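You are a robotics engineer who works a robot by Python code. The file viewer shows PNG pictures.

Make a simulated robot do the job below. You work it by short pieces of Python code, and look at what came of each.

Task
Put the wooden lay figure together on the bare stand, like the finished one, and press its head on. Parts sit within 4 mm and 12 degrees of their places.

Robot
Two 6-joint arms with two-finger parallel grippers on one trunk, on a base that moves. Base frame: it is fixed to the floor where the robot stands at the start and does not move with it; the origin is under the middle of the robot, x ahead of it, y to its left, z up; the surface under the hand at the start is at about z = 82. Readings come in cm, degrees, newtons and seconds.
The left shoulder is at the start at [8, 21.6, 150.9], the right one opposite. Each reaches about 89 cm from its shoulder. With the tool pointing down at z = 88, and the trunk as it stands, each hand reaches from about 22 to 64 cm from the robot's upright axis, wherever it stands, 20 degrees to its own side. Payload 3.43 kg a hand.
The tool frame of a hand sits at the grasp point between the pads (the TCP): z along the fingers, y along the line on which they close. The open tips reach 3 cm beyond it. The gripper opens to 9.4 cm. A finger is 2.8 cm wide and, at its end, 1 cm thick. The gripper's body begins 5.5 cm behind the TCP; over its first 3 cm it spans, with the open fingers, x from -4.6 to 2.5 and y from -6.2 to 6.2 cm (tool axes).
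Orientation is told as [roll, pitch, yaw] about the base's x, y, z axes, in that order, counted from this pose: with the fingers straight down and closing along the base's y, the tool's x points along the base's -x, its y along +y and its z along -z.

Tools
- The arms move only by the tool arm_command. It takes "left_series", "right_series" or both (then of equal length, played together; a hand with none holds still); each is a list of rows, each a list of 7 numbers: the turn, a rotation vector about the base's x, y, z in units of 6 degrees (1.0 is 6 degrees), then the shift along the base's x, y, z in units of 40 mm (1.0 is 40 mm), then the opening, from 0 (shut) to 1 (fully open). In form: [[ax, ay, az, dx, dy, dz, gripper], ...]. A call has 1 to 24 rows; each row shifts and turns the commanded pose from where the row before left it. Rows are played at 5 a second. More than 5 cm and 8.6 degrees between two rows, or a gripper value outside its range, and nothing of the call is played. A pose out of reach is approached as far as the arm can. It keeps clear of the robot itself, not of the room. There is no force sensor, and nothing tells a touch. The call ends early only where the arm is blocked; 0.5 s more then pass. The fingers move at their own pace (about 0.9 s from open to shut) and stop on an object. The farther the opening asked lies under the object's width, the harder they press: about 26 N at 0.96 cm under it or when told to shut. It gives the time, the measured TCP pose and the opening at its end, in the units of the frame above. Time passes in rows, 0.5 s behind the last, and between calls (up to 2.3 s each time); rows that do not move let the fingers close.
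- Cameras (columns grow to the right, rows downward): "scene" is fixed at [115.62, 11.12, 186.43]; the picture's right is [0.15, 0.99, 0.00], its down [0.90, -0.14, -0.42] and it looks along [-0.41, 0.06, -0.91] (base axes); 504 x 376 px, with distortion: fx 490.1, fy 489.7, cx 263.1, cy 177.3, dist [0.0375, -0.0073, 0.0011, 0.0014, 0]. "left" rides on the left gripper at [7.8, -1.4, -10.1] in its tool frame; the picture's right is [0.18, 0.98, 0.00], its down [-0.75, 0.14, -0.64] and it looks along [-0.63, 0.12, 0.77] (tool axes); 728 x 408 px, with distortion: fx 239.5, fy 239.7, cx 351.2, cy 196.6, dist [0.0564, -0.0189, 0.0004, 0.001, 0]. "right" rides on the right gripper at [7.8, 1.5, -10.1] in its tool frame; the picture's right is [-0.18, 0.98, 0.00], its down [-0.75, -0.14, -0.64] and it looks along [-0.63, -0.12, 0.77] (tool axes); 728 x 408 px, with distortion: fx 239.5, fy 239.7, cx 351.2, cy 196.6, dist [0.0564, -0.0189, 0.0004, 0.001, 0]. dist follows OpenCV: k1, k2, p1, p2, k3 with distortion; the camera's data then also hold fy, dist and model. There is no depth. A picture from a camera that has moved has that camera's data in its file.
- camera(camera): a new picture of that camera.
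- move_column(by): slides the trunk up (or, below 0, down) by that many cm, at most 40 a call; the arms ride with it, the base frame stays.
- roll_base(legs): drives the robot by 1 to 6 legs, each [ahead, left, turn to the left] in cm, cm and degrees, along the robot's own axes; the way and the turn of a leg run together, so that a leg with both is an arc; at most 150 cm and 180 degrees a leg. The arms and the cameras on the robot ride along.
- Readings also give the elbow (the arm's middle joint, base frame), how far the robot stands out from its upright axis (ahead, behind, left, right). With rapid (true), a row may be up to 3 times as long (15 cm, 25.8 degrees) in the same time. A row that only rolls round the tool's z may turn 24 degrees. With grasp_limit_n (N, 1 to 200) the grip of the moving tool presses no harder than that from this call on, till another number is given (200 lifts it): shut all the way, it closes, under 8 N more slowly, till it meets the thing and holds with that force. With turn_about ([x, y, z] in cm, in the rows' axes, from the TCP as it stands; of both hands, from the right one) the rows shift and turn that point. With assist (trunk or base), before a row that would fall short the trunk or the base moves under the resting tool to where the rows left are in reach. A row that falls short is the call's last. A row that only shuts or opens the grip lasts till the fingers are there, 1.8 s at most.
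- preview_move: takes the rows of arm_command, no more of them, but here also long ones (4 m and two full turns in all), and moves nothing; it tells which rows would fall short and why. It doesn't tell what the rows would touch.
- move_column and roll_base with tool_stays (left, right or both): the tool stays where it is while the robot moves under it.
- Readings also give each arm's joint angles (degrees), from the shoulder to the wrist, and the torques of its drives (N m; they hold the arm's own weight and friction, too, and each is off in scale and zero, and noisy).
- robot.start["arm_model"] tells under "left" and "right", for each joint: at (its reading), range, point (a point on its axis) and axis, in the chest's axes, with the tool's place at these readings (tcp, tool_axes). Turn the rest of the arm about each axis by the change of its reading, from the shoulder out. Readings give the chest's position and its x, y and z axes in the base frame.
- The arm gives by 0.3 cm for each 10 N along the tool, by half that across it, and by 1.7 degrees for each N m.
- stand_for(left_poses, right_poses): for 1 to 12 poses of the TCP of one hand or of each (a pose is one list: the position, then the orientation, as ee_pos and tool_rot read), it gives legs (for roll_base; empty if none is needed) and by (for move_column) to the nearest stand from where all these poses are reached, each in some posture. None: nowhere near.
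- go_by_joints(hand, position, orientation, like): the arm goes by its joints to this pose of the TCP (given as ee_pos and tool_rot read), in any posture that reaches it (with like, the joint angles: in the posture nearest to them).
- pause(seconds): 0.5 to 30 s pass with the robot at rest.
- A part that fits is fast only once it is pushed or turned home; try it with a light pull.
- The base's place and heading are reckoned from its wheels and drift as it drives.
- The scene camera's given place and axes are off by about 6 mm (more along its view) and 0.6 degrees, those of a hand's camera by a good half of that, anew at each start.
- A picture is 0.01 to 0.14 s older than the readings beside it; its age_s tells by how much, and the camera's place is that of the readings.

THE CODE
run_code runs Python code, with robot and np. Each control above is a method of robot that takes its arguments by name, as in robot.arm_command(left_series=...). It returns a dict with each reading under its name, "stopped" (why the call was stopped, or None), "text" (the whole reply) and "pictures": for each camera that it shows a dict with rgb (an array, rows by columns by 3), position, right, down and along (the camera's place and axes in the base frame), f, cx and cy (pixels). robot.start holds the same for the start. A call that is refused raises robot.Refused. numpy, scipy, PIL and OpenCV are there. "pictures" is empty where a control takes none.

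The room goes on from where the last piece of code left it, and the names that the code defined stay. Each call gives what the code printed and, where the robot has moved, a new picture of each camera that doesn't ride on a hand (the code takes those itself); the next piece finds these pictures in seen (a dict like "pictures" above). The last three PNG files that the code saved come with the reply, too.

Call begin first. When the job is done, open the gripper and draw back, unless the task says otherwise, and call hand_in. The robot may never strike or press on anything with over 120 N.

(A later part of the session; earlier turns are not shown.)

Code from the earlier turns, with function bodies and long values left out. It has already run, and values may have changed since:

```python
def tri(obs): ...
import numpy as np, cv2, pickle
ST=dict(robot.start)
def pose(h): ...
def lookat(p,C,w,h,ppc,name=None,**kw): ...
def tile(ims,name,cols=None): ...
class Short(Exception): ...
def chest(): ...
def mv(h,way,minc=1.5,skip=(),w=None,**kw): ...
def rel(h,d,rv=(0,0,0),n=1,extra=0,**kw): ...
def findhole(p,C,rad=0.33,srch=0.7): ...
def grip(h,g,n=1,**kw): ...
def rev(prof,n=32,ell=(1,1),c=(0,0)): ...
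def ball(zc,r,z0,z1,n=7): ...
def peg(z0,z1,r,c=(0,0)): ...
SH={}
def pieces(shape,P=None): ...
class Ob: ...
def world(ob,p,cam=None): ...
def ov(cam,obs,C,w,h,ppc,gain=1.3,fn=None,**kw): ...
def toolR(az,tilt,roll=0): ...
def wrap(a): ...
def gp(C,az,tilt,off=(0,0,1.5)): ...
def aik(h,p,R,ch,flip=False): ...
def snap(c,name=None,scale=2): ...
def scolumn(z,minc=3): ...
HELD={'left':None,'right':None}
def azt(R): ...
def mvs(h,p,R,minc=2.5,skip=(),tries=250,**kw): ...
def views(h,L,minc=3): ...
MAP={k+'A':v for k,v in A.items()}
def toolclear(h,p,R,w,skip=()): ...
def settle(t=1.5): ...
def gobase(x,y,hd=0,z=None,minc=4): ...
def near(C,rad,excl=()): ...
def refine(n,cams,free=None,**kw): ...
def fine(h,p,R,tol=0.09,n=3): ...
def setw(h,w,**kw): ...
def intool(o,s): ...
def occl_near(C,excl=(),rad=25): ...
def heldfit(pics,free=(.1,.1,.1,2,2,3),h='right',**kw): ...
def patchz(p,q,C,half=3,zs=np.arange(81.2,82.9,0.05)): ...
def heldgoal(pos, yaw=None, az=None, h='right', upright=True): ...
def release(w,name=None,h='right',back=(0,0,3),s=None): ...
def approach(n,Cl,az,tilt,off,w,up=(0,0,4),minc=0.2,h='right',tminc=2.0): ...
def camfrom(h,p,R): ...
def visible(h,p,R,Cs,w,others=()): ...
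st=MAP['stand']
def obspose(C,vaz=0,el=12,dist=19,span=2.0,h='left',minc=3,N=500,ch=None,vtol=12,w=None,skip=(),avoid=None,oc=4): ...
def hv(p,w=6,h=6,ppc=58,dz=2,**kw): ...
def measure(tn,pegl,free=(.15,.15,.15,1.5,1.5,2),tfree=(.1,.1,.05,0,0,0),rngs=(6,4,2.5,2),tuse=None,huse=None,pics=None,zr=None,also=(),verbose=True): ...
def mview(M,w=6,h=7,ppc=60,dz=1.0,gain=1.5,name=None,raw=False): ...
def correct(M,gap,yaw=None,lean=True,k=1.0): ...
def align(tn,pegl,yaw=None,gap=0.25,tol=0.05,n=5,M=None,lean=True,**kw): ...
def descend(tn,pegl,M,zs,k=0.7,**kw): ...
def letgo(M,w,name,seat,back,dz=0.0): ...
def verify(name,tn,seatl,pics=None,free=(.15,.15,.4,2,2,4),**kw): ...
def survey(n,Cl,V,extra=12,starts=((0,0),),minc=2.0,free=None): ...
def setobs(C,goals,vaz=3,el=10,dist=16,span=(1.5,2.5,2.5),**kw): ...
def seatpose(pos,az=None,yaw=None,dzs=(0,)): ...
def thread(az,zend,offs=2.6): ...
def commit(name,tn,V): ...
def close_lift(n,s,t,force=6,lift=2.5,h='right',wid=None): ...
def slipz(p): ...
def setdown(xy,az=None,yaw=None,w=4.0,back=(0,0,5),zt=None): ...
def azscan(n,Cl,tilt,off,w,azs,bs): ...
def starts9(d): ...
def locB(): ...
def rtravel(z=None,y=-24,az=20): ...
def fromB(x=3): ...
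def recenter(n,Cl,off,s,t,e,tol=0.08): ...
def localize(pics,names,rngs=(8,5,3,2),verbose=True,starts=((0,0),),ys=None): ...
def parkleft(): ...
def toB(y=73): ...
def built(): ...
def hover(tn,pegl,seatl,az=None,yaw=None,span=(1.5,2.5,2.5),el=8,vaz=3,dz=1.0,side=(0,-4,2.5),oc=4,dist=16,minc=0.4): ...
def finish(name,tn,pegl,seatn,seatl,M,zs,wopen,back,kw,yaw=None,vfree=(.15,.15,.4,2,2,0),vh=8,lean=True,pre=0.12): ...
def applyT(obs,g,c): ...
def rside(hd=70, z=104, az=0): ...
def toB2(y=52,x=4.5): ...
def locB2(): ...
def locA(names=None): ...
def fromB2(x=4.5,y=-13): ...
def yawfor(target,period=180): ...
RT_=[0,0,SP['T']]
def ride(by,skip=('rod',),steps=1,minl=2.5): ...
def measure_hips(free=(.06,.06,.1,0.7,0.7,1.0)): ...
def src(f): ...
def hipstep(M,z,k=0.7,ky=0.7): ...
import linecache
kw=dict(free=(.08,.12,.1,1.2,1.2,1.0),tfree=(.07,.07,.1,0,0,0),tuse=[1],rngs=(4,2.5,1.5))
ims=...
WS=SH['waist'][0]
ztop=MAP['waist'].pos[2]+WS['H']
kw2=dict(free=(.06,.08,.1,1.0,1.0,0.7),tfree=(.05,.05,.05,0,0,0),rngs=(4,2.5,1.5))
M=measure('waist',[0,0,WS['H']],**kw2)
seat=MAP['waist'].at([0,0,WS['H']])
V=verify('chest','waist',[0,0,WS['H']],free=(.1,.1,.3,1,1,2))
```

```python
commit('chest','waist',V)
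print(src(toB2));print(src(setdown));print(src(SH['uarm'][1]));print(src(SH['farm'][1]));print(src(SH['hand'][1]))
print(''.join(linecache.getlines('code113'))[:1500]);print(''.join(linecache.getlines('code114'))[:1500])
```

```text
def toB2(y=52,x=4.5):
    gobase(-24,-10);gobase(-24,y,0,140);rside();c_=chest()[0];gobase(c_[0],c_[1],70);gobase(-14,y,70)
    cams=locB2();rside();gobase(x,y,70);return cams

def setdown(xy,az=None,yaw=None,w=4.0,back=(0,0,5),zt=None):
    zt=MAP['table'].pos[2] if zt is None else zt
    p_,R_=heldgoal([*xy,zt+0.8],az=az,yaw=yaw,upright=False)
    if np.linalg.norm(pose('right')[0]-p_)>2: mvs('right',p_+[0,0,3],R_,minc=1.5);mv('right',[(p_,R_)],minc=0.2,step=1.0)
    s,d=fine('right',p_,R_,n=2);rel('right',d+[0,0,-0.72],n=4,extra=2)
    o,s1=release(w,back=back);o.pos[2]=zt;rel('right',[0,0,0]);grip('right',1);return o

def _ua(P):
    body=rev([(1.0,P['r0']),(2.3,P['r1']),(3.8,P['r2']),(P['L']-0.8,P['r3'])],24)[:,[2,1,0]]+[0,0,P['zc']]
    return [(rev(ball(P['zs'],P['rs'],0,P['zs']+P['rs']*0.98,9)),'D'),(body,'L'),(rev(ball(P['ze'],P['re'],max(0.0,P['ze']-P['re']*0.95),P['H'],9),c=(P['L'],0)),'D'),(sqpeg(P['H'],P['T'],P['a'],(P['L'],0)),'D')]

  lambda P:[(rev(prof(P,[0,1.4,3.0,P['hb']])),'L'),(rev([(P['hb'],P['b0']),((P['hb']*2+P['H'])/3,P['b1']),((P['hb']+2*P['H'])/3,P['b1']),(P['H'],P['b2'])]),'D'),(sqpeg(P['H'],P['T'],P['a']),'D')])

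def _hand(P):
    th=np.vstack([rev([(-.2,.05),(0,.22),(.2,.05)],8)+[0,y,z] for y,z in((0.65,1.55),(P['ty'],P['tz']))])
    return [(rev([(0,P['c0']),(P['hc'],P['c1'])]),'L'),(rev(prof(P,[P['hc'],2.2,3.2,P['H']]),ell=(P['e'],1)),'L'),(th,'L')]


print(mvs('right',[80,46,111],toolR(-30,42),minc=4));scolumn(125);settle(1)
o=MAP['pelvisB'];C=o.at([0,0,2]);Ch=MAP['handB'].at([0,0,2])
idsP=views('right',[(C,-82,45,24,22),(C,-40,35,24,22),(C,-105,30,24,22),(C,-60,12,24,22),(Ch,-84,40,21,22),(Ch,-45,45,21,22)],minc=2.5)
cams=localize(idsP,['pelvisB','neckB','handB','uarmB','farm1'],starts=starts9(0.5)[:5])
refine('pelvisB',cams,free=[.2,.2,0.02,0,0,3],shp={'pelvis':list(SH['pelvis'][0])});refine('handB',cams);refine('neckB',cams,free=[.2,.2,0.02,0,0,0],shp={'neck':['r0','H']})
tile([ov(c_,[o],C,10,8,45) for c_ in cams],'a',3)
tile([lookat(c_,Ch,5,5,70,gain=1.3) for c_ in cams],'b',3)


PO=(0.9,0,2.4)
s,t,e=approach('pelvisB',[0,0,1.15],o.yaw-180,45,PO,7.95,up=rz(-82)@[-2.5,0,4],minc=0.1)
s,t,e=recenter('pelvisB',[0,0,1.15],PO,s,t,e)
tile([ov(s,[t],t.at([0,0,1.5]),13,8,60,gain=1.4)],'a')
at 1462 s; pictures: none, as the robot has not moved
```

```python
print(parkleft());print(rtravel(z=108))
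cams=toB2()
print(mvs('right',[80,46,111],toolR(-30,42),minc=4));scolumn(125);settle(1)
for n in('neckB','handB','uarmB','farm1','farm2','fig'): print(n,MAP[n])
b0=(*ST['robot x, y, heading'],125)
azscan('neckB',[0,0,1.05],45,(0.88,0,2.45),3.4,(-100,-85,-70,-55,-40),[b0,(*b0[:3],120),(*b0[:3],130)])
```

```text
Traceback (most recent call last):
  File "code150", line 1, in <module>
    print(parkleft());print(rtravel(z=108))
          ~~~~~~~~^^
  File "code92", line 4, in parkleft
    return mvs('left',c+rz(hd)@[6,68,-28],toolR(92+hd,45),minc=2.5)
  File "code35", line 60, in mvs
    raise Short('no path')
Short: no path
at 1462 s; pictures: none, as the robot has not moved
```

```python
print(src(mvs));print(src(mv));print(pose('left')[0],azt(pose('left')[1]),ST['left_joint angles'],chest()[0])
c,Ac=chest();g=(c+[6,68,-28],toolR(92,45));print(aik('left',*g,(c,Ac)))
```

```text
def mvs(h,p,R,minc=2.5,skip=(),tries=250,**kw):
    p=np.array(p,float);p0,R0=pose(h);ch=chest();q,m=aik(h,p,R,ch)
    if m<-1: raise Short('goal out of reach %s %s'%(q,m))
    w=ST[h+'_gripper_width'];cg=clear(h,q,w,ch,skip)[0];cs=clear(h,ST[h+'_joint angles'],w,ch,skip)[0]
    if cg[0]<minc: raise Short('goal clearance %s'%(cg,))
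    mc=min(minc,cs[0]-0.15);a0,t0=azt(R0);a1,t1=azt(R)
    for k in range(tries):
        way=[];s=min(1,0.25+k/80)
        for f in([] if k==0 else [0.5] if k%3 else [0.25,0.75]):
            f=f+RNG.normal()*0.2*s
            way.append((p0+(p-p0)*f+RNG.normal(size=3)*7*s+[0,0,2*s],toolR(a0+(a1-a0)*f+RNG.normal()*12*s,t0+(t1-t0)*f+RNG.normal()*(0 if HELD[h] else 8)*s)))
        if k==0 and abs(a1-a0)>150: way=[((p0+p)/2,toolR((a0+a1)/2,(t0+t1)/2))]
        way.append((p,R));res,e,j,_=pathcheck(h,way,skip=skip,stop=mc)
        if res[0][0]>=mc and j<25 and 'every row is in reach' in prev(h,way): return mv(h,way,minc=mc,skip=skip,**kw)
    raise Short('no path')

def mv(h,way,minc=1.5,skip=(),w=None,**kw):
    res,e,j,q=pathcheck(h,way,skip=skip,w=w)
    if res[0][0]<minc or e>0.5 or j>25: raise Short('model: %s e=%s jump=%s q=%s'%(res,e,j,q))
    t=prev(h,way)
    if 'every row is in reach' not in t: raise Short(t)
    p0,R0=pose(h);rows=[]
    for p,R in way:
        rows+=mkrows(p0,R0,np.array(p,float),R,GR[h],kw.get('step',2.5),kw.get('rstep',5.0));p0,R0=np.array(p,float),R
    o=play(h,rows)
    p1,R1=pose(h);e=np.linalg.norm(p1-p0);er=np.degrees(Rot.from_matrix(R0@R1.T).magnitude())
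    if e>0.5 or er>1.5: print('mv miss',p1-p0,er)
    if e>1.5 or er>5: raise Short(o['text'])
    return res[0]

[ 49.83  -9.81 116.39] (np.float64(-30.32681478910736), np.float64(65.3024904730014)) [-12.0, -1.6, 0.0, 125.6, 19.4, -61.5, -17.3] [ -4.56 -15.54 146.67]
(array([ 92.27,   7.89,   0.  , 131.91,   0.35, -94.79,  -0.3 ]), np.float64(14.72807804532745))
at 1462 s; pictures: none, as the robot has not moved
```

```python
print(rtravel(z=108,y=-28))
try: print(parkleft())
except Short as e:
    print(e);p0,R0=pose('left');print(mvs('left',p0+[-4,6,-2],toolR(0,55),minc=2.5));print(parkleft())
```

```text
(2.02, 'other', 'finger')
no path
(6.53, 'chest', 'finger')
(8.31, 'chest', 'finger')
at 1478 s; pictures: scene
```

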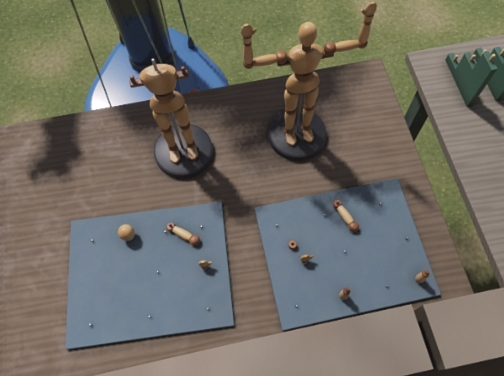

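```python
cams=toB2()
print(mvs('right',[80,46,111],toolR(-30,42),minc=4));scolumn(125);settle(1)
for n in('neckB','handB','uarmB','farm1','farm2','fig'): print(n,MAP[n])
b0=(*ST['robot x, y, heading'],125)
azscan('neckB',[0,0,1.05],45,(0.88,0,2.45),3.4,(-100,-85,-70,-55,-40),[b0,(*b0[:3],120),(*b0[:3],130)])
```

```text
{'left': (37.97, 'table', 'upper'), 'right': (22.81, 'table', 'finger')}
base [-23.82, -9.93, 0.0] [-23.32, -10.16, 146.64]
{'left': (53.55, 'green', 'upper'), 'right': (25.11, 'table', 'finger')}
base [-24.05, 51.98, -0.0] [-23.95, 52.02, 146.62]
{'left': (50.72, 'table', 'upper'), 'right': (9.7, 'green', 'finger')}
base [-24.38, 52.53, 68.9] [-24.08, 52.39, 139.98]
{'left': (72.58, 'table', 'upper'), 'right': (9.86, 'green', 'finger')}
base [-13.97, 52.24, 70.2] [-13.58, 51.89, 140.04]
drift [-0.63 -0.96 -0.04] yaw -0.65 inl 0.78
{'left': (56.0, 'table', 'upper'), 'right': (8.89, 'fig', 'body')}
base [4.66, 52.47, 70.6] [4.23, 52.4, 140.07]
(8.86, 'green', 'upper')
neckB neck [86.13 17.5  83.08] yaw -1.3 lean [0. 0.]
handB hand [89.86 19.27 83.11] yaw 4.8 lean [0. 0.]
uarmB uarm [84.63 31.43 83.08] yaw -159.6 lean [0. 0.]
farm1 farm [98.67 25.53 83.08] yaw -1.3 lean [0. 0.]
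farm2 farm [98.2  42.03 83.08] yaw -1.3 lean [0. 0.]
fig fig [58.69 24.48 84.03] yaw 1.4 lean [0. 0.]
-100 [(-0.24, 'handB', 'finger'), (0.38, 'trayB', 'finger')] ['-', (10, (4.97, 'fig')), '-']
-85 [(0.28, 'handB', 'finger'), (0.38, 'trayB', 'finger')] [(18, (7.05, 'fig')), (18, (7.78, 'fig')), (10, (2.61, 'fig'))]
-70 [(0.38, 'trayB', 'finger'), (0.65, 'handB', 'finger')] [(16, (6.44, 'fig')), (16, (6.02, 'table')), (16, (6.35, 'fig'))]
-55 [(0.38, 'trayB', 'finger'), (0.57, 'handB', 'finger')] [(13, (5.43, 'fig')), (13, (4.07, 'table')), (13, (5.26, 'fig'))]
-40 [(0.34, 'handB', 'finger'), (0.38, 'trayB', 'finger')] [(9, (2.67, 'fig')), (9, (2.75, 'fig')), (9, (2.48, 'fig'))]
at 1519 s; pictures: scene
```

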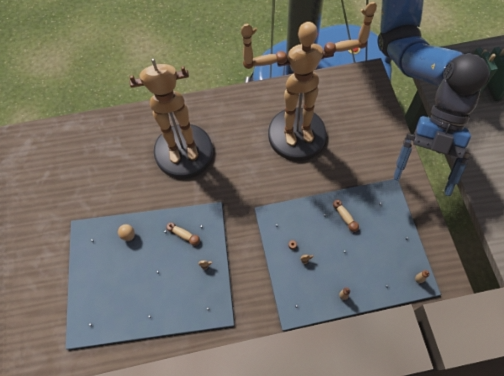

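```python
o=MAP['neckB'];C=o.at([0,0,1.0])
ids=views('right',[(C,-50,35,23,22),(C,-70,45,19,22),(C,-95,35,20,22)],minc=2.5)
cams=localize(ids,['neckB','handB','uarmB','farm1'],starts=starts9(0.6))
refine('neckB',cams);refine('handB',cams)
tile([ov(c_,[MAP['neckB'],MAP['handB']],C+[1.5,0.7,1],9,7,40) for c_ in cams],'a',3)
for c_ in cams:
    f=findhole(c_,o.at([0,0,1.44]),srch=0.4);print(o.R.T@(f[3]-o.pos),round(f[1],2))
```

```text
630 (3.82, 'table', 'upper')
skip [86.13 17.5  84.08] -70 45 [83.07 21.58 89.86] goal clearance (1.81, 'handB', 'finger')
skip [86.13 17.5  84.08] -95 35 [85.06 22.25 91.17] goal clearance (1.52, 'handB', 'finger')
drift [ 0.01  0.04 -0.03] yaw -0.12 inl 0.86
neckB neck [86.11 17.56 83.07] yaw -1.4 lean [0. 0.] sd [0.05 0.06 0.04 0.   0.   0.  ] n 41 inl 0.95
   moved [-0.02  0.01 -0.01]
handB hand [89.86 19.33 83.09] yaw 3.9 lean [0. 0.] sd [0.06 0.05 0.04 0.   0.   1.46] n 80 inl 0.84
   moved [-0.01  0.02 -0.02]
[-0.03 -0.03  1.44] 0.55
at 1523 s; pictures: scene, a.png
```

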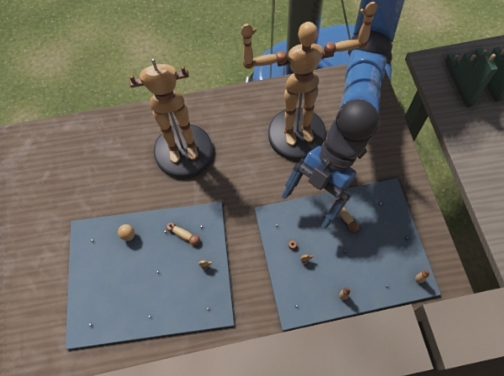

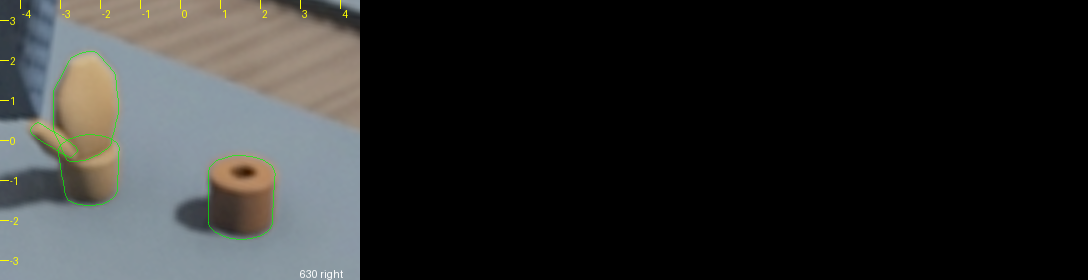

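```python
ids+=views('right',[(C,-92,35,22.5,22)],minc=2.5)
cams=localize(ids,['neckB','handB','uarmB','farm1'])
refine('neckB',cams);refine('handB',cams)
Cl=[0,0,1.0];off=(0.88,0,2.45)
p_,R_=gp(o.at(Cl),-68,45,off);print(mvs('right',p_+[0,0,8],R_,minc=2.0));setw('right',2.9)
s,t,e=approach('neckB',Cl,-68,45,off,2.9,up=(0,0,4.5),minc=0.15)
s,t,e=recenter('neckB',Cl,off,s,t,e)
tile([ov(s,[t,MAP['handB']],t.pos+[0,0,1],10,7,55)],'a',1)
print(toolclear('right',*pose('right'),2.9)[:3])
```

```text
631 (3.73, 'handB', 'finger')
drift [ 0.04 -0.01 -0.03] yaw 0.29 inl 0.73
neckB neck [86.18 17.51 83.06] yaw -1.1 lean [0. 0.] sd [0.01 0.02 0.02 0.   0.   0.  ] n 82 inl 0.99
   moved [-0.01 -0.02 -0.01]
handB hand [89.92 19.32 83.08] yaw 4.7 lean [0. 0.] sd [0.01 0.02 0.01 0.   0.   0.99] n 181 inl 0.81
   moved [-0.01  0.   -0.  ]
(3.63, 'handB', 'finger')
at grasp [(0.31, 'trayB', 'finger'), (0.63, 'neckB', 'finger'), (0.87, 'handB', 'finger')]
pre (1.74, 'handB', 'finger')
down [(0.29, 'trayB', 'finger'), (0.62, 'neckB', 'finger'), (0.86, 'handB', 'finger')]
pose err [0.05 0.03 0.04] part in tool - wanted [-0.02  0.05 -0.03] inl 0.91
[(0.34, 'trayB', 'finger'), (0.53, 'neckB', 'finger'), (0.97, 'handB', 'finger')]
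at 1533 s; pictures: scene, a.png
```

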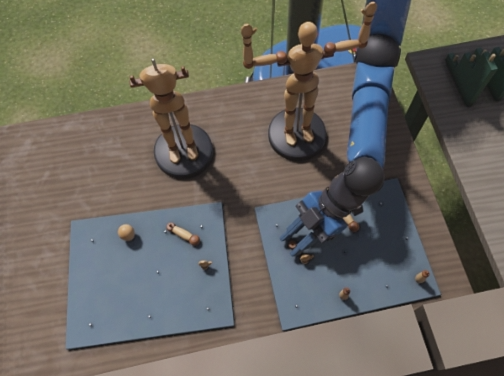

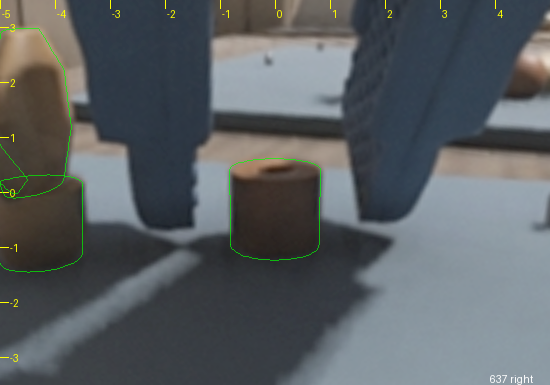

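```python
s1,s2=close_lift('neckB',s,t,wid=1.1,lift=3)
rel('right',[0,0,6],n=5,extra=1);s3=snap('right')
heldfit([s2,s3],dv=(0,0),free=(.1,.1,.2,1,1,0))
tile([hv(p,5,5,70,dz=1) for p in (s1,s2,s3)],'a',3)
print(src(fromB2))
```

```text
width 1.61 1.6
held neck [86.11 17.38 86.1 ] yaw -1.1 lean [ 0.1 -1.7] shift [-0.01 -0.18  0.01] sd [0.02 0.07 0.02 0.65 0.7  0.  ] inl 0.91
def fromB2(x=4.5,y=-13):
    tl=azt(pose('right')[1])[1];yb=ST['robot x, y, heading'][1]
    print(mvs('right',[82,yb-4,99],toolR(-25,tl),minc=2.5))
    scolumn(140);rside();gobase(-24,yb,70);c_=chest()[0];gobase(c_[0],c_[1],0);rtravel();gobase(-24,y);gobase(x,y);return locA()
at 1538 s; pictures: scene, a.png
```

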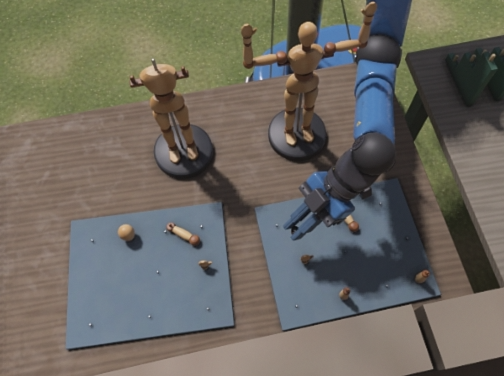

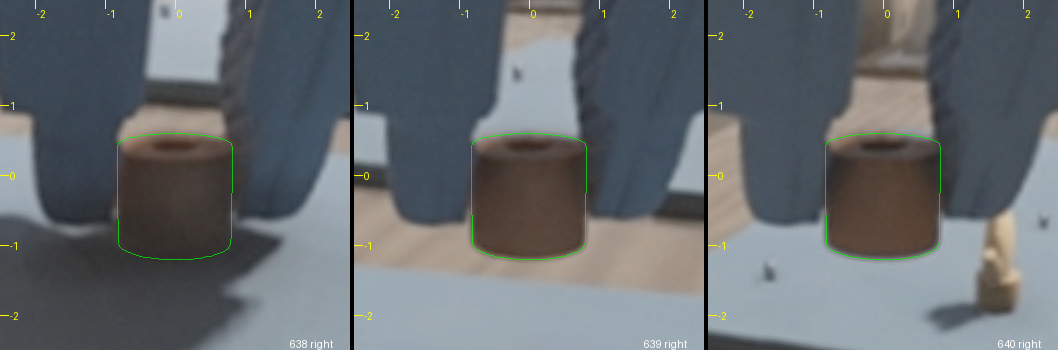

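```python
HELD['right']=intool(t,s);HELD['right'].name='neckB'
cams=fromB2(x=-2,y=-14);scolumn(150.8);settle(1)
print(st,MAP['chest'])
hover('stand',RT_,RT_,az=st.yaw+90,span=(2,3,3.5),el=-2,side=(0,-5,2.5),dz=1.0,dist=16)
kw=dict(free=(.06,.12,.08,0.7,0.7,0),tfree=(.07,.07,.1,0,0,0),tuse=[1],rngs=(4,2.5,1.5))
M=measure('stand',RT_,**kw)
tile(mview(M,w=6,h=6,ppc=80,dz=0.5),'a',2)
```

```text
(4.6, 'table', 'upper')
{'left': (55.7, 'table', 'upper'), 'right': (9.49, 'fig', 'body')}
base [-23.98, 52.58, 70.2] [-24.03, 52.5, 140.11]
{'left': (51.44, 'table', 'upper'), 'right': (11.39, 'green', 'body')}
base [-23.98, 52.45, 3.6] [-24.04, 52.31, 140.0]
{'left': (51.34, 'table', 'upper'), 'right': (21.87, 'table', 'finger')}
base [-27.05, -13.45, -0.9] [-26.88, -13.2, 140.0]
{'left': (32.11, 'table', 'upper'), 'right': (18.59, 'table', 'held')}
base [-2.47, -13.28, -0.3] [-2.66, -13.27, 140.03]
drift [ 0.3   1.35 -0.03] yaw 0.73 inl 0.77
stand [58.6  -2.   84.24] yaw 2.7 lean [0. 0.] chest [ 58.62  -1.94 108.16] yaw 2.3 lean [-0.4  0.5]
seat clearance [(0.71, 'rod', 'finger'), (3.05, 'chest', 'finger')]
observer (-3, -5, 16.0, 6) (6.29, 'fig', 'finger')
(4.94, 'rod', 'held')
drift [-0.   -0.   -0.01] yaw -0.00 inl 0.63
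held neck [ 58.83  -7.03 119.79] yaw 159.4 lean [ 0.4 -0.4] shift [ 0.04 -0.    0.09] sd [0.02 0.05 0.02 0.95 0.29 0.01] inl 0.85
(0.99, 'rod', 'held')
off [0.04 0.18 0.9 ] lean [ 0.3 -0.2] yaw 159.5 | in-hand shift [ 0.    0.01 -0.01] target moved [-0.02 -0.03  0.07] inl 0.91 0.93 sd [0.04 0.04] [0.03 0.04]
at 1591 s; pictures: scene, a.png
```

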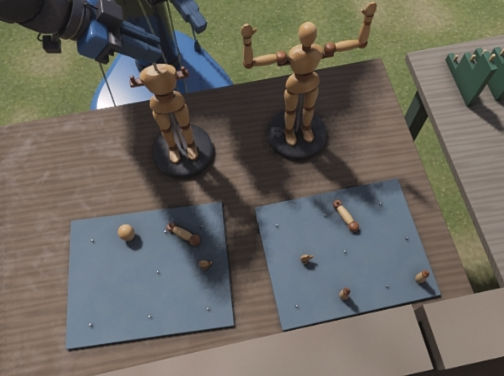

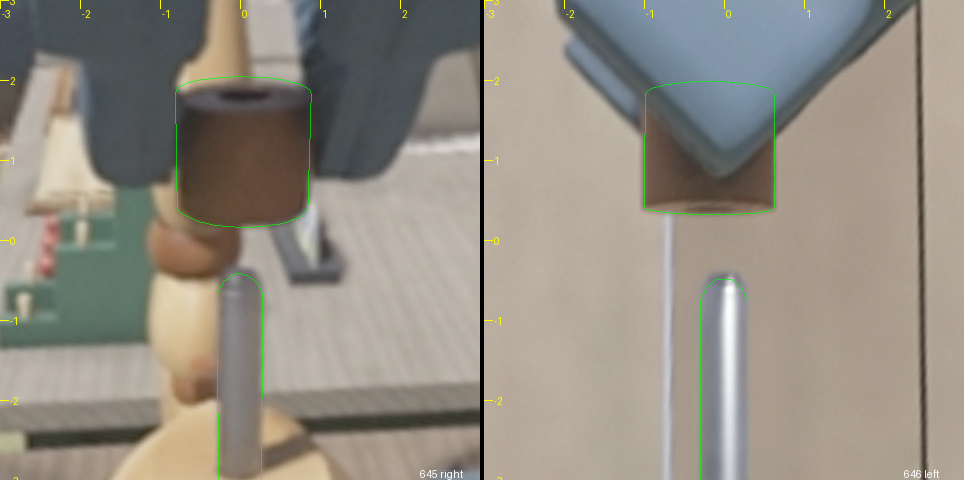

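```python
M=align('stand',RT_,M=M,gap=0.25,tol=0.07,n=4,**kw);ims=mview(M,w=6,h=6,ppc=42,dz=0.3)
CH=SH['chest'][0];zseat=MAP['chest'].pos[2]+CH['H'];print(zseat,zseat-st.at(RT_)[2])
if np.linalg.norm(M['off'][:2])<0.11:
    M=descend('stand',RT_,M,[-0.1,-0.45,-0.9,-1.6,-2.3],**kw);ims+=mview(M,w=6,h=6,ppc=42,dz=-1.5)
print(M['w'].pos[2]-zseat)
tile(ims,'a',4)
```

```text
off [0.01 0.01 0.26] lean [ 0.3 -0.1] yaw 159.4 | in-hand shift [-0.    0.09 -0.04] target moved [-0.05 -0.03  0.15] inl 0.74 0.97 sd [0.04 0.04] [0.03 0.04]
114.36009344629535 -2.779906553704592
off [-0.06  0.08 -0.04] lean [ 0.1 -0.1] yaw 159.4 | in-hand shift [ 0.01 -0.02  0.01] target moved [-0.02 -0.03  0.02] inl 0.76 0.97 sd [0.04 0.04] [0.03 0.04]
off [ 0.05  0.04 -0.34] lean [ 0.2 -0.1] yaw 159.4 | in-hand shift [ 0.    0.02 -0.01] target moved [ 0.   -0.03  0.  ] inl 0.81 0.96 sd [0.04 0.04] [0.03 0.04]
off [ 0.03 -0.07 -0.85] lean [ 0.2 -0.1] yaw 159.4 | in-hand shift [-0.   -0.   -0.01] target moved [ 0. -0. -0.] inl 0.78 0.94 sd [0.04 0.05] [0.04 0.07]
off [ 0.01 -0.03 -1.87] lean [ 0.2 -0.2] yaw 159.4 | in-hand shift [-0.01 -0.06  0.03] target moved [ 0.   -0.03  0.12] inl 0.85 0.81 sd [0.04 0.04] [0.04 0.04]
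off [ 0.02 -0.04 -2.3 ] lean [ 0.2 -0.2] yaw 159.4 | in-hand shift [ 0.01  0.05 -0.02] target moved [-0.02 -0.04  0.14] inl 0.90 0.73 sd [0.04 0.04] [0.04 0.04]
0.6239998581017829
at 1598 s; pictures: scene, a.png
```

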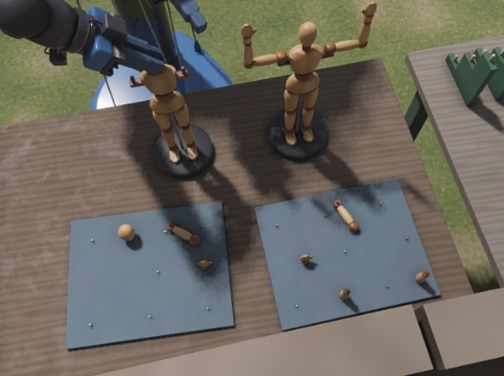

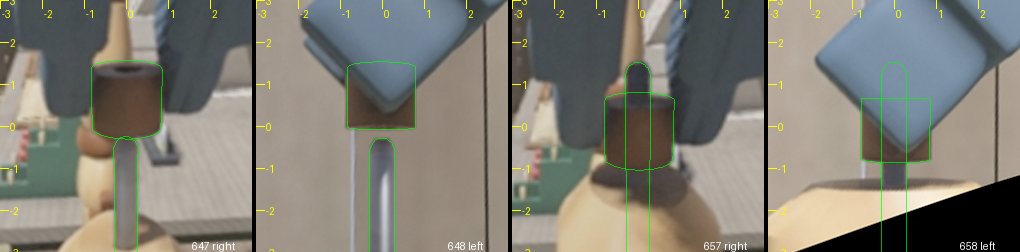

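```python
rel('right',[0,0,-0.3],n=2,extra=2);M=measure('stand',RT_,**kw);rest=M['w'].pos[2]-zseat;print(rest)
seat=MAP['chest'].at([0,0,CH['H']])
letgo(M,3.4,'neck',seat,[np.array([0.1,-2.5,1.5]),np.array([0.2,-4,2.5])],dz=-max(0,min(rest-0.1,0.25)));setw('right',6)
V=verify('neck','chest',[0,0,CH['H']],free=(.1,.1,.3,1,1,0))
tile(mview(V,w=8,h=7,ppc=55,dz=0.5,raw=True),'a',2)
```

```text
off [ 0.03 -0.03 -2.47] lean [ 0.2 -0.1] yaw 159.4 | in-hand shift [0.   0.03 0.06] target moved [-0.   -0.03  0.11] inl 0.84 0.85 sd [0.04 0.04] [0.04 0.04]
0.4170442444416125
seat error [ 0.01 -0.1  -0.01] lean [ 0.9 -0.3] yaw 159.4 inl 0.88 0.70 z 114.36
at 1605 s; pictures: scene, a.png
```

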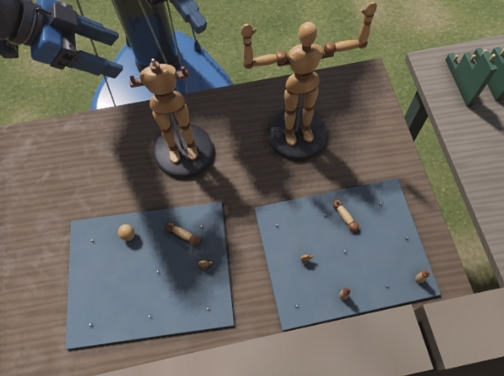

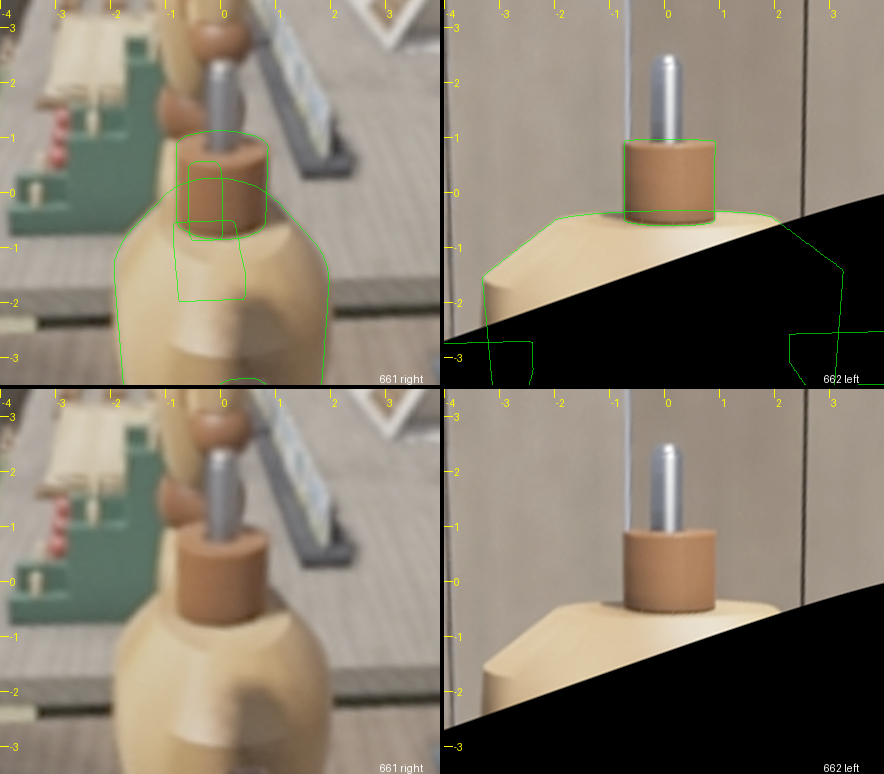

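```python
commit('neck','chest',V);MAP['neck']=Ob('neck',MAP['chest'].at([0,0,CH['H']]),0)
ch_=MAP['chest'];C=ch_.at([0,-4.7,4.6])
print(rtravel(z=112,y=-28));grip('right',1)
p0,R0=pose('left');print(p0,azt(R0))
setobs(ch_.at([0,0,4.5]),None,span=(2,6,3),el=5,dist=16)
idl=[snap('left')['id']]
ids=views('right',[(C,92,50,17,22),(C,125,35,17,22),(C,92,15,17,22)],minc=2.0)
cams=localize(ids+idl,built())
tile([ov(c_,[ch_],C,5,5,70,gain=1.3) for c_ in cams]+[lookat(c_,C,5,5,70,gain=1.3) for c_ in cams],'a',len(cams))
```

```text
(6.13, 'chest', 'finger')
[ 52.64   6.05 120.22] (np.float64(28.970441754732068), np.float64(70.20077509974519))
observer (6, 4, 16.8, 8) (3.31, 'chest', 'finger')
skip [ 58.77  -6.6  112.8 ] 92 50 [ 60.37 -10.   117.52] no path
skip [ 58.77  -6.6  112.8 ] 125 35 [ 61.2   -7.48 118.25] no path
skip [ 58.77  -6.6  112.8 ] 92 15 [ 60.26  -6.67 118.65] no path
drift [-0.13 -0.1   0.04] yaw -0.00 inl 0.57
at 1612 s; pictures: scene, a.png
```

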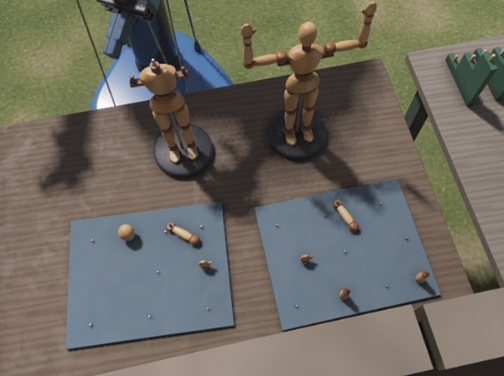

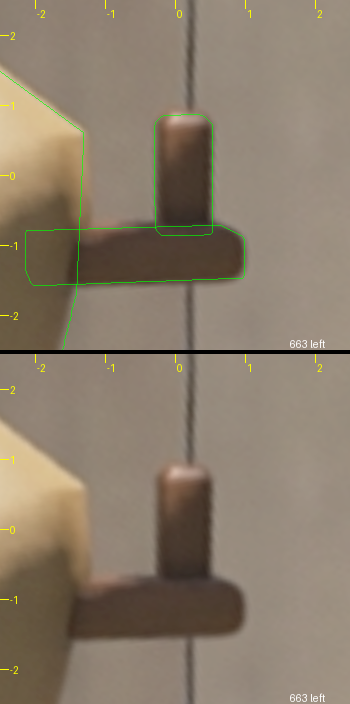

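```python
for o_ in MAP.values(): o_.pos+=np.array([0.13,0.1,-0.04])
def parkleft2():
    try: return parkleft()
    except Short:
        p0,R0=pose('left');S=MAP['stand'].pos
        for p_,az,tl in(([-13,2,114],0,55),([-16,4,112],10,50),([-14,6,116],10,55)):
            try: mvs('left',S*[1,1,0]+p_,toolR(az,tl),minc=2.5);return parkleft()
            except Short as e: print(e)
        raise Short('cannot park')
print(parkleft2())
C=ch_.at([0,-4.7,4.6])
ids=views('right',[(C,92,50,18,22),(C,125,35,18,22),(C,92,15,18,22),(C,45,40,18,22)],minc=2.0)
cams=localize(ids+idl,built())
tile([ov(c_,[ch_],C,5,5,45,gain=1.3) for c_ in cams]+[lookat(c_,C,5,5,45,gain=1.3) for c_ in cams],'a',len(cams))
```

```text
(8.22, 'chest', 'finger')
664 (4.04, 'chest', 'finger')
665 (3.89, 'chest', 'finger')
666 (3.81, 'chest', 'finger')
667 (2.9, 'neck', 'finger')
drift [-0.   -0.13  0.03] yaw 0.01 inl 0.74
at 1632 s; pictures: scene, a.png
```

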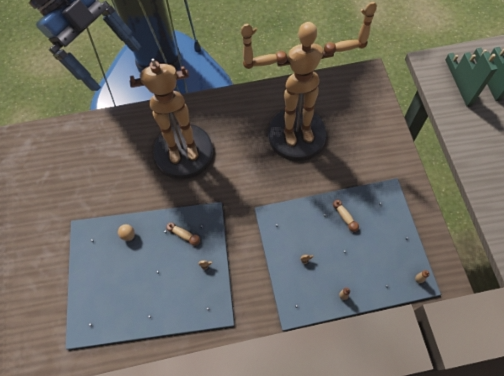

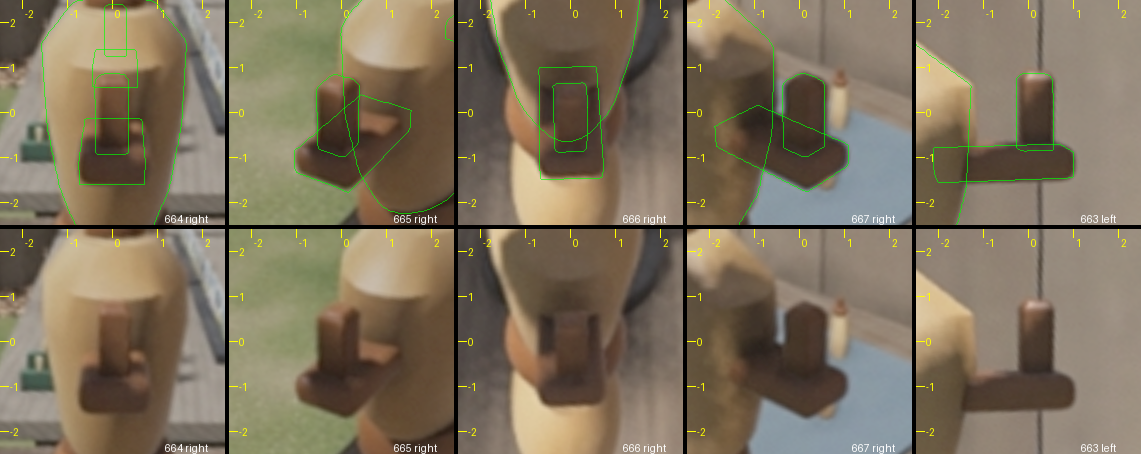

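```python
print(rtravel(z=108,y=-28))
o=MAP['uarmA'];print(o)
azscan('uarmA',[2.6,0,1.0],45,(0.88,0,2.45),3.6,(51,),[(18,-13,0,137),(22,-13,0,137),(22,-8,0,134),(18,-8,0,137),(22,-18,0,137)])
azscan('uarmA',[2.6,0,1.0],25,(0.5,0,2.45),3.6,(51,),[(18,-13,0,137),(22,-13,0,137),(22,-8,0,134),(18,-8,0,137),(22,-18,0,137)])
gobase(20,-14,0,138)
C=o.at([3,0,1.0])
ids=views('right',[(C,51,35,21,22),(C,10,30,21,22),(o.at([0,0,1]),51,0,19,22),(C,100,25,21,22)],minc=2.2)
cams=localize(ids,['uarmA','handA','headA'],starts=starts9(0.7))
refine('uarmA',cams);refine('handA',cams);refine('headA',cams)
tile([ov(c_,[o],C,10,7,50,gain=1.2) for c_ in cams],'a',2)
tile([lookat(c_,o.at([0,0,1.5]),4,4,65,gain=1.3) for c_ in cams]+[lookat(c_,o.at([6.27,0,1.8]),4,4,65,gain=1.3) for c_ in cams],'b',len(cams))
```

```text
(3.8, 'chest', 'finger')
uarm [81.69 -1.8  83.04] yaw -129.2 lean [0. 0.]
51 [(0.33, 'trayA', 'finger'), (2.82, 'headA', 'body')] [(27, (9.66, 'thighR')), (16, (9.83, 'thighR')), (12, (9.14, 'thighR')), (23, (8.95, 'thighR')), (20, (10.29, 'thighR'))]
51 [(0.19, 'trayA', 'finger'), (4.77, 'handA', 'finger')] [(34, (7.45, 'pelvis')), (30, (7.8, 'pelvis')), (27, (6.65, 'pelvis')), (37, (6.39, 'pelvis')), (34, (8.62, 'pelvis'))]
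{'left': (24.23, 'fig', 'elbow'), 'right': (22.84, 'table', 'finger')}
base [20.41, -13.94, -0.0] [20.68, -13.99, 150.69]
668 (2.69, 'headA', 'finger')
skip [79.79 -4.12 84.04] 10 30 [75.33 -6.41 92.12] goal clearance (0.69, 'chest', 'fore')
skip [81.69 -1.8  84.04] 51 0 [83.24 -2.23 91.58] goal out of reach None -99
669 (3.55, 'uarmA', 'finger')
drift [-0.02  0.11  0.  ] yaw -0.18 inl 0.79
uarmA uarm [81.68 -1.69 83.06] yaw -129.3 lean [0. 0.] sd [0.01 0.01 0.01 0.   0.   0.11] n 350 inl 0.83
   moved [ 0.   -0.    0.02]
handA hand [87.55 -0.31 83.04] yaw -2.0 lean [0. 0.] sd [0.01 0.02 0.02 0.   0.   0.99] n 156 inl 0.85
   moved [-0.01  0.02 -0.  ]
headA head [ 77.98 -15.89  82.95] yaw -0.6 lean [0. 0.] sd [0.03 0.01 0.02 0.   0.   0.  ] n 117 inl 0.60
   moved [ 0.11  0.03 -0.09]
at 1648 s; pictures: scene, a.png, b.png
```

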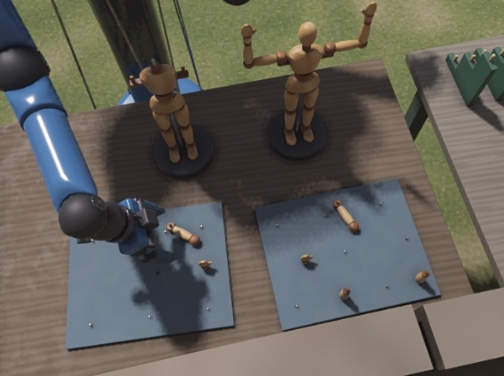

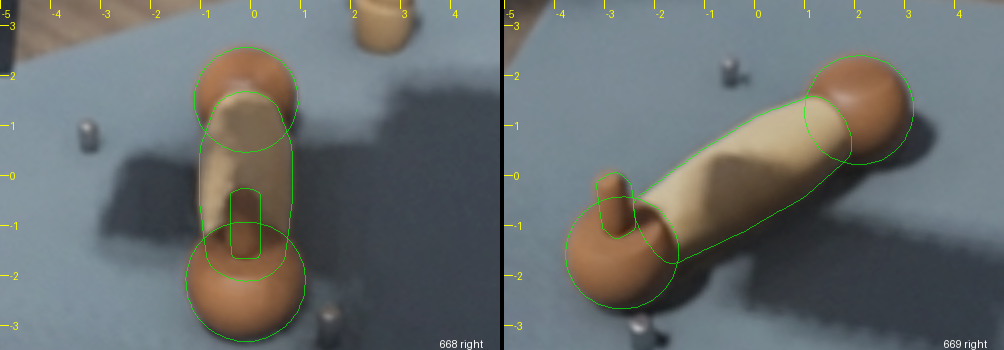

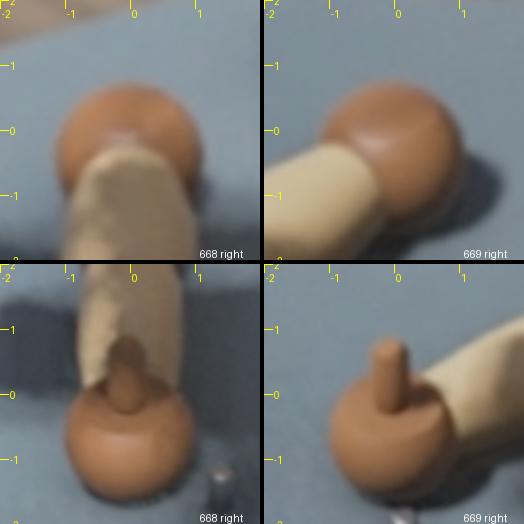

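```python
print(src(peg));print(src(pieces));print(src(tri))
def _ua(P):
    body=rev([(1.0,P['r0']),(2.3,P['r1']),(3.8,P['r2']),(P['L']-0.8,P['r3'])],24)[:,[2,1,0]]+[0,0,P['zc']]
    return [(rev(ball(P['zs'],P['rs'],0,P['Hs'],9)),'D'),(body,'L'),(rev(ball(P['ze'],P['re'],P['z0'],P['H'],9),c=(P['L'],0)),'D'),(rev([(P['H'],P['a']),(P['T']-0.12,P['a']),(P['T'],P['a']-0.12)],24,c=(P['L'],0)),'D')]
UA=dict(SH['uarm'][0]);UA.update(Hs=1.95,z0=0.05,a=0.29,H=1.65);SH['uarm']=(UA,_ua)
ids+=views('right',[(C,130,30,21,22),(C,75,55,21,22),(C,28,40,22,22)],minc=2.2)
cams=localize(ids,['uarmA','handA'])
refine('uarmA',cams,free=[.1,.1,0.01,0,0,2],shp={'uarm':list(UA)})
print(SH['uarm'][0])
tile([ov(c_,[o],C,10,6,38,gain=1.2) for c_ in cams],'a',3)
```

```text
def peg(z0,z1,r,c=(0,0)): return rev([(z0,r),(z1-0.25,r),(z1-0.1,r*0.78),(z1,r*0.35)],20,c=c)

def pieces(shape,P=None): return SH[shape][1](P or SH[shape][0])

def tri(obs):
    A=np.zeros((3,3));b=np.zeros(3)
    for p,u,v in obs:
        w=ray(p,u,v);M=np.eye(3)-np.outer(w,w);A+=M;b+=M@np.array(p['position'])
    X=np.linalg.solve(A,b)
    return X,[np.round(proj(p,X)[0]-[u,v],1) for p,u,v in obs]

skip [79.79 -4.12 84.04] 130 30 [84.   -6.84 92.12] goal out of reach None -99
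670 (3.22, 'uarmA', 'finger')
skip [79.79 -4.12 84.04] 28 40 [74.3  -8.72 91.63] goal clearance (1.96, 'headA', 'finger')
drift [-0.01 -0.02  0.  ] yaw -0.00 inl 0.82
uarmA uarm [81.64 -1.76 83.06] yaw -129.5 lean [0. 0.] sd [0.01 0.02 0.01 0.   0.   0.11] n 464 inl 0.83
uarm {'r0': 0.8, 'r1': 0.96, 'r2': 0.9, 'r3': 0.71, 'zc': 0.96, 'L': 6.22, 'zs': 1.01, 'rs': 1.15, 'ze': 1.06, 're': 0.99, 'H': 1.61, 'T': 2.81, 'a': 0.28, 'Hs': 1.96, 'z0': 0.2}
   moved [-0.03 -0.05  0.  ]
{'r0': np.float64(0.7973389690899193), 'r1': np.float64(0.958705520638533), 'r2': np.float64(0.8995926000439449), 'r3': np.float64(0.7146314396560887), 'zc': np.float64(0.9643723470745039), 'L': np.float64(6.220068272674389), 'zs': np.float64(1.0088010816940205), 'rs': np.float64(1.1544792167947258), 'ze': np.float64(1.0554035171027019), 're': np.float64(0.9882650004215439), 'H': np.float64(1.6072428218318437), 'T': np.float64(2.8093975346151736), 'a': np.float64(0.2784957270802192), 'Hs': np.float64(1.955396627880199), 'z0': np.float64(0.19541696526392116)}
at 1651 s; pictures: scene, a.png
```

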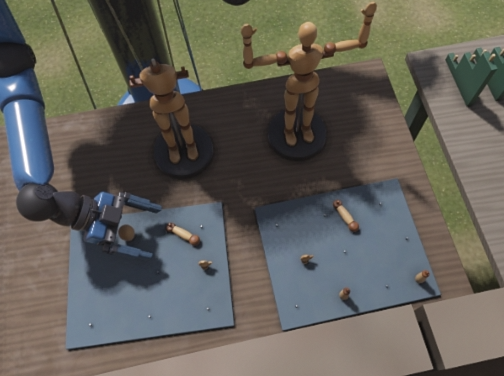

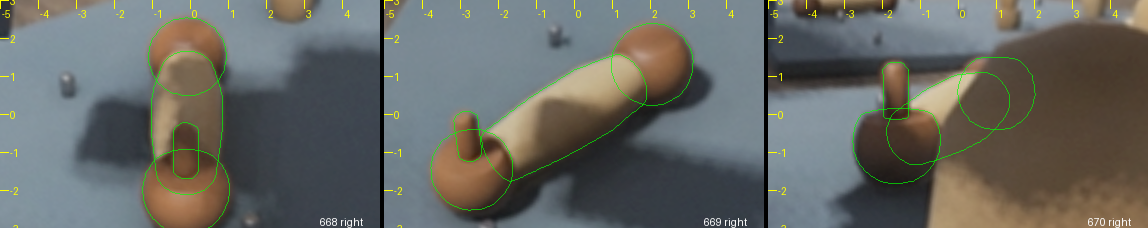

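```python
def offfor(tilt,above,fwd):
    t_=np.radians(tilt);return (1.4-above*np.sin(t_)-fwd*np.cos(t_),0,3-above*np.cos(t_)+fwd*np.sin(t_))
# spare pins
for (c_,uvs) in ((cams[0],[(-3.2,0.95),(1.6,-2.75)]),(cams[1],[(-0.5,2.2),(-2.25,-2.95)])):
    a_=C-c_['position'];d_=np.linalg.norm(a_);a_/=d_;r_=np.cross(a_,[0,0,1]);r_/=np.linalg.norm(r_);u_=np.cross(r_,a_)
    for u,v in uvs:
        w_=C+u*r_+v*u_-c_['position'];X=c_['position']+w_*(83.06+0.6-c_['position'][2])/w_[2];print(o.R.T@(X-o.pos))
Cl=[2.8,0,0.96];off=offfor(25,0.72,0.6);print(off)
p_,R_=gp(o.at(Cl),o.yaw+180,25,off);print(mvs('right',p_+[0,0,7],R_,minc=2.5));setw('right',3.3)
s,t,e=approach('uarmA',Cl,o.yaw+180,25,off,3.3,up=(0,0,4),minc=0.15)
s,t,e=recenter('uarmA',Cl,off,s,t,e)
print(t,azt(s['tR']),toolclear('right',*pose('right'),3.3)[:3])
tile([ov(s,[t],t.at([3,0,1]),9,8,60)],'a',1)
```

```text
[ 0.54 -3.49  0.6 ]
[6.67 1.46 0.6 ]
[ 0.65 -3.47  0.6 ]
[6.79 1.37 0.6 ]
(np.float64(0.5519301793247064), 0, np.float64(2.6010293503780315))
(2.85, 'uarmA', 'finger')
at grasp [(0.32, 'trayA', 'finger'), (0.69, 'uarmA', 'finger'), (1.32, 'table', 'finger')]
pre (2.87, 'uarmA', 'finger')
down [(0.33, 'trayA', 'finger'), (0.69, 'uarmA', 'finger'), (1.33, 'table', 'finger')]
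pose err [-0.02 -0.01  0.07] part in tool - wanted [ 0.02  0.04 -0.08] inl 0.64
uarm [81.6  -1.75 83.05] yaw -129.5 lean [0. 0.] (np.float64(50.39942681982277), np.float64(25.193308696285552)) [(0.19, 'trayA', 'finger'), (0.62, 'uarmA', 'finger'), (1.19, 'table', 'finger')]
at 1658 s; pictures: scene, a.png
```

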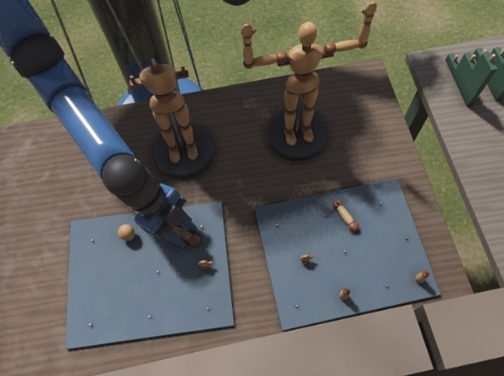

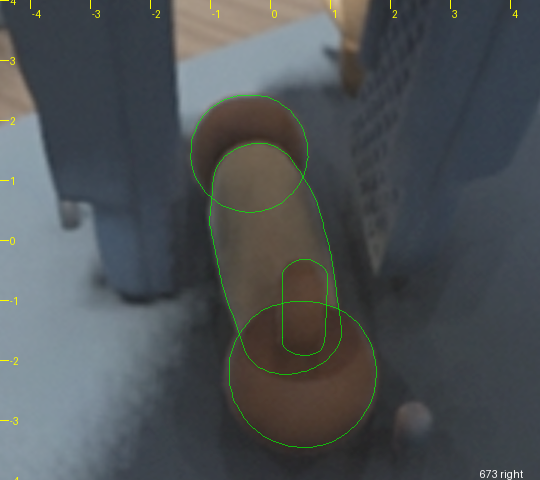

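```python
s1,s2=close_lift('uarmA',s,t,wid=1.35,lift=3)
rel('right',[0,0,6],n=5,extra=1);s3=snap('right')
H0=HELD['right'].copy()
heldfit([s2,s3],dv=(0,0),free=(.08,.08,.08,1,1,1))
def hv2(p,Cl=(3,0,1),w=7,h=8,ppc=50,**kw):
    tt,R=world(HELD['right'],p);return ov(p,[HELD['right']],tt+R@np.array(Cl,float),w,h,ppc,gain=kw.pop('gain',1.5),**kw)
tile([hv2(p) for p in (s1,s2,s3)],'a',3)
```

```text
width 1.78 1.78
held uarm [81.75 -2.08 86.09] yaw -129.8 lean [-2.2 -0.3] shift [ 0.04 -0.03  0.08] sd [0.02 0.02 0.02 0.35 0.4  0.18] inl 0.71
at 1663 s; pictures: scene, a.png
```

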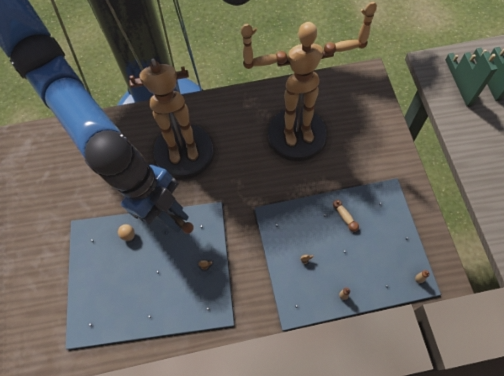

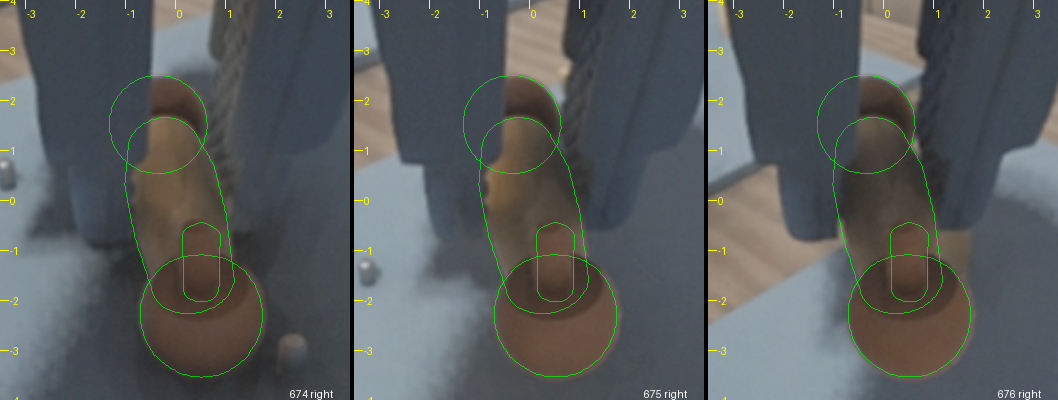

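```python
HELD['right']=H0
print(mvs('right',pose('right')[0]+[-6,-14,10],toolR(45,25),minc=2.5))
scolumn(150.8);gobase(-5,-14,0)
def locH(z=108):
    ids=[];S0=MAP['stand'].pos*[1,1,0];tl=azt(pose('right')[1])[1] if HELD['right'] else 40
    for p_,az in(([-7,-21,z],40),([2,-24,z],72)):
        mvs('right',S0+p_,toolR(az,tl),minc=3.5);ids.append(snap('right')['id'])
    return localize(ids,built()+['fig'],starts=starts9(0.8)+[(a*1.6,b*1.6) for a,b in((1,0),(-1,0),(0,1),(0,-1))],ys=1.0)
cams=locH(106)
print(st,MAP['chest'])
PR=[0,-CH['yp'],CH['T']];SR=[0,-CH['yp'],CH['zs']]
hover('chest',PR,SR,yaw=MAP['chest'].yaw-90,span=(2,7.3,3),el=2,side=(0,-3,2.5),dz=0.9,dist=18)
kw=dict(free=(.08,.1,.08,1.2,1.2,0.7),tfree=(.07,.07,.05,0.3,0.3,0.4),rngs=(4,2.5,1.5))
M=measure('chest',PR,**kw)
tile([ov(c_,M['obs'].values(),M['pk']+[0,-1,0],14,10,38,gain=1.4) for c_ in M['cams']]+mview(M,w=6,h=5,ppc=80,dz=0.3),'a',2)
```

```text
(6.76, 'chest', 'fore')
{'left': (23.82, 'fig', 'elbow'), 'right': (8.4, 'chest', 'held')}
base [-5.37, -13.78, -0.3] [-5.55, -13.91, 150.73]
drift [-0.02  0.03 -0.01] yaw 0.08 inl 0.83
stand [58.56 -1.93 84.2 ] yaw 2.6 lean [0. 0.] chest [ 58.58  -1.87 108.12] yaw 2.2 lean [-0.4  0.5]
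seat clearance [(0.84, 'chest', 'finger'), (4.88, 'neck', 'finger'), (5.28, 'rod', 'finger')]
observer (1, 0, 18.5, 4) (4.34, 'chest', 'finger')
(3.24, 'chest', 'held')
drift [-0.07 -0.09 -0.01] yaw 0.00 inl 0.69
held uarm [ 58.76  -9.37 116.41] yaw -87.8 lean [-0.1 -1.2] shift [ 0.01 -0.12  0.15] sd [0.01 0.03 0.02 0.24 0.3  0.01] inl 0.74
(0.84, 'chest', 'held')
Traceback (most recent call last):
  File "code167", line 14, in <module>
    M=measure('chest',PR,**kw)
  File "code56", line 10, in measure
    c=info['cams'][0];Hn=intool(w,c);Hn.name=H.name;sh=c['tR']@(Hn.pos-H.pos);HELD['right']=Hn
                                             ^^^^^^
AttributeError: 'Ob' object has no attribute 'name'
at 1688 s; pictures: scene
```

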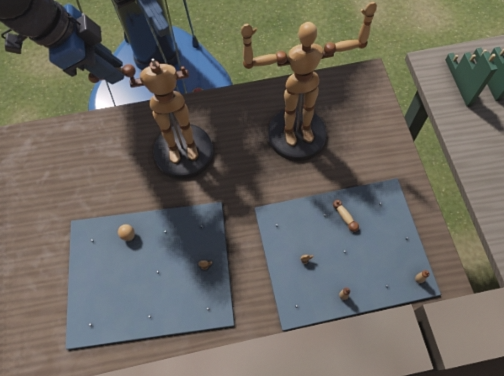

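```python
HELD['right'].name='uarmA'
M=measure('chest',PR,**kw);print(M['T'])
tile([ov(c_,M['obs'].values(),M['pk']+[0,-1,0],14,10,36,gain=1.4) for c_ in M['cams']]+mview(M,w=6,h=5,ppc=80,dz=0.3),'a',2)
```

```text
off [ 0.15 -0.19  0.86] lean [-1.6 -1.3] yaw -88.0 | in-hand shift [0.03 0.   0.01] target moved [-0.03 -0.03  0.  ] inl 0.76 0.74 sd [0.04 0.04] [0.04 0.03]
chest [ 58.47  -1.99 108.12] yaw 2.2 lean [-0.6  0.4]
at 1688 s; pictures: a.png
```

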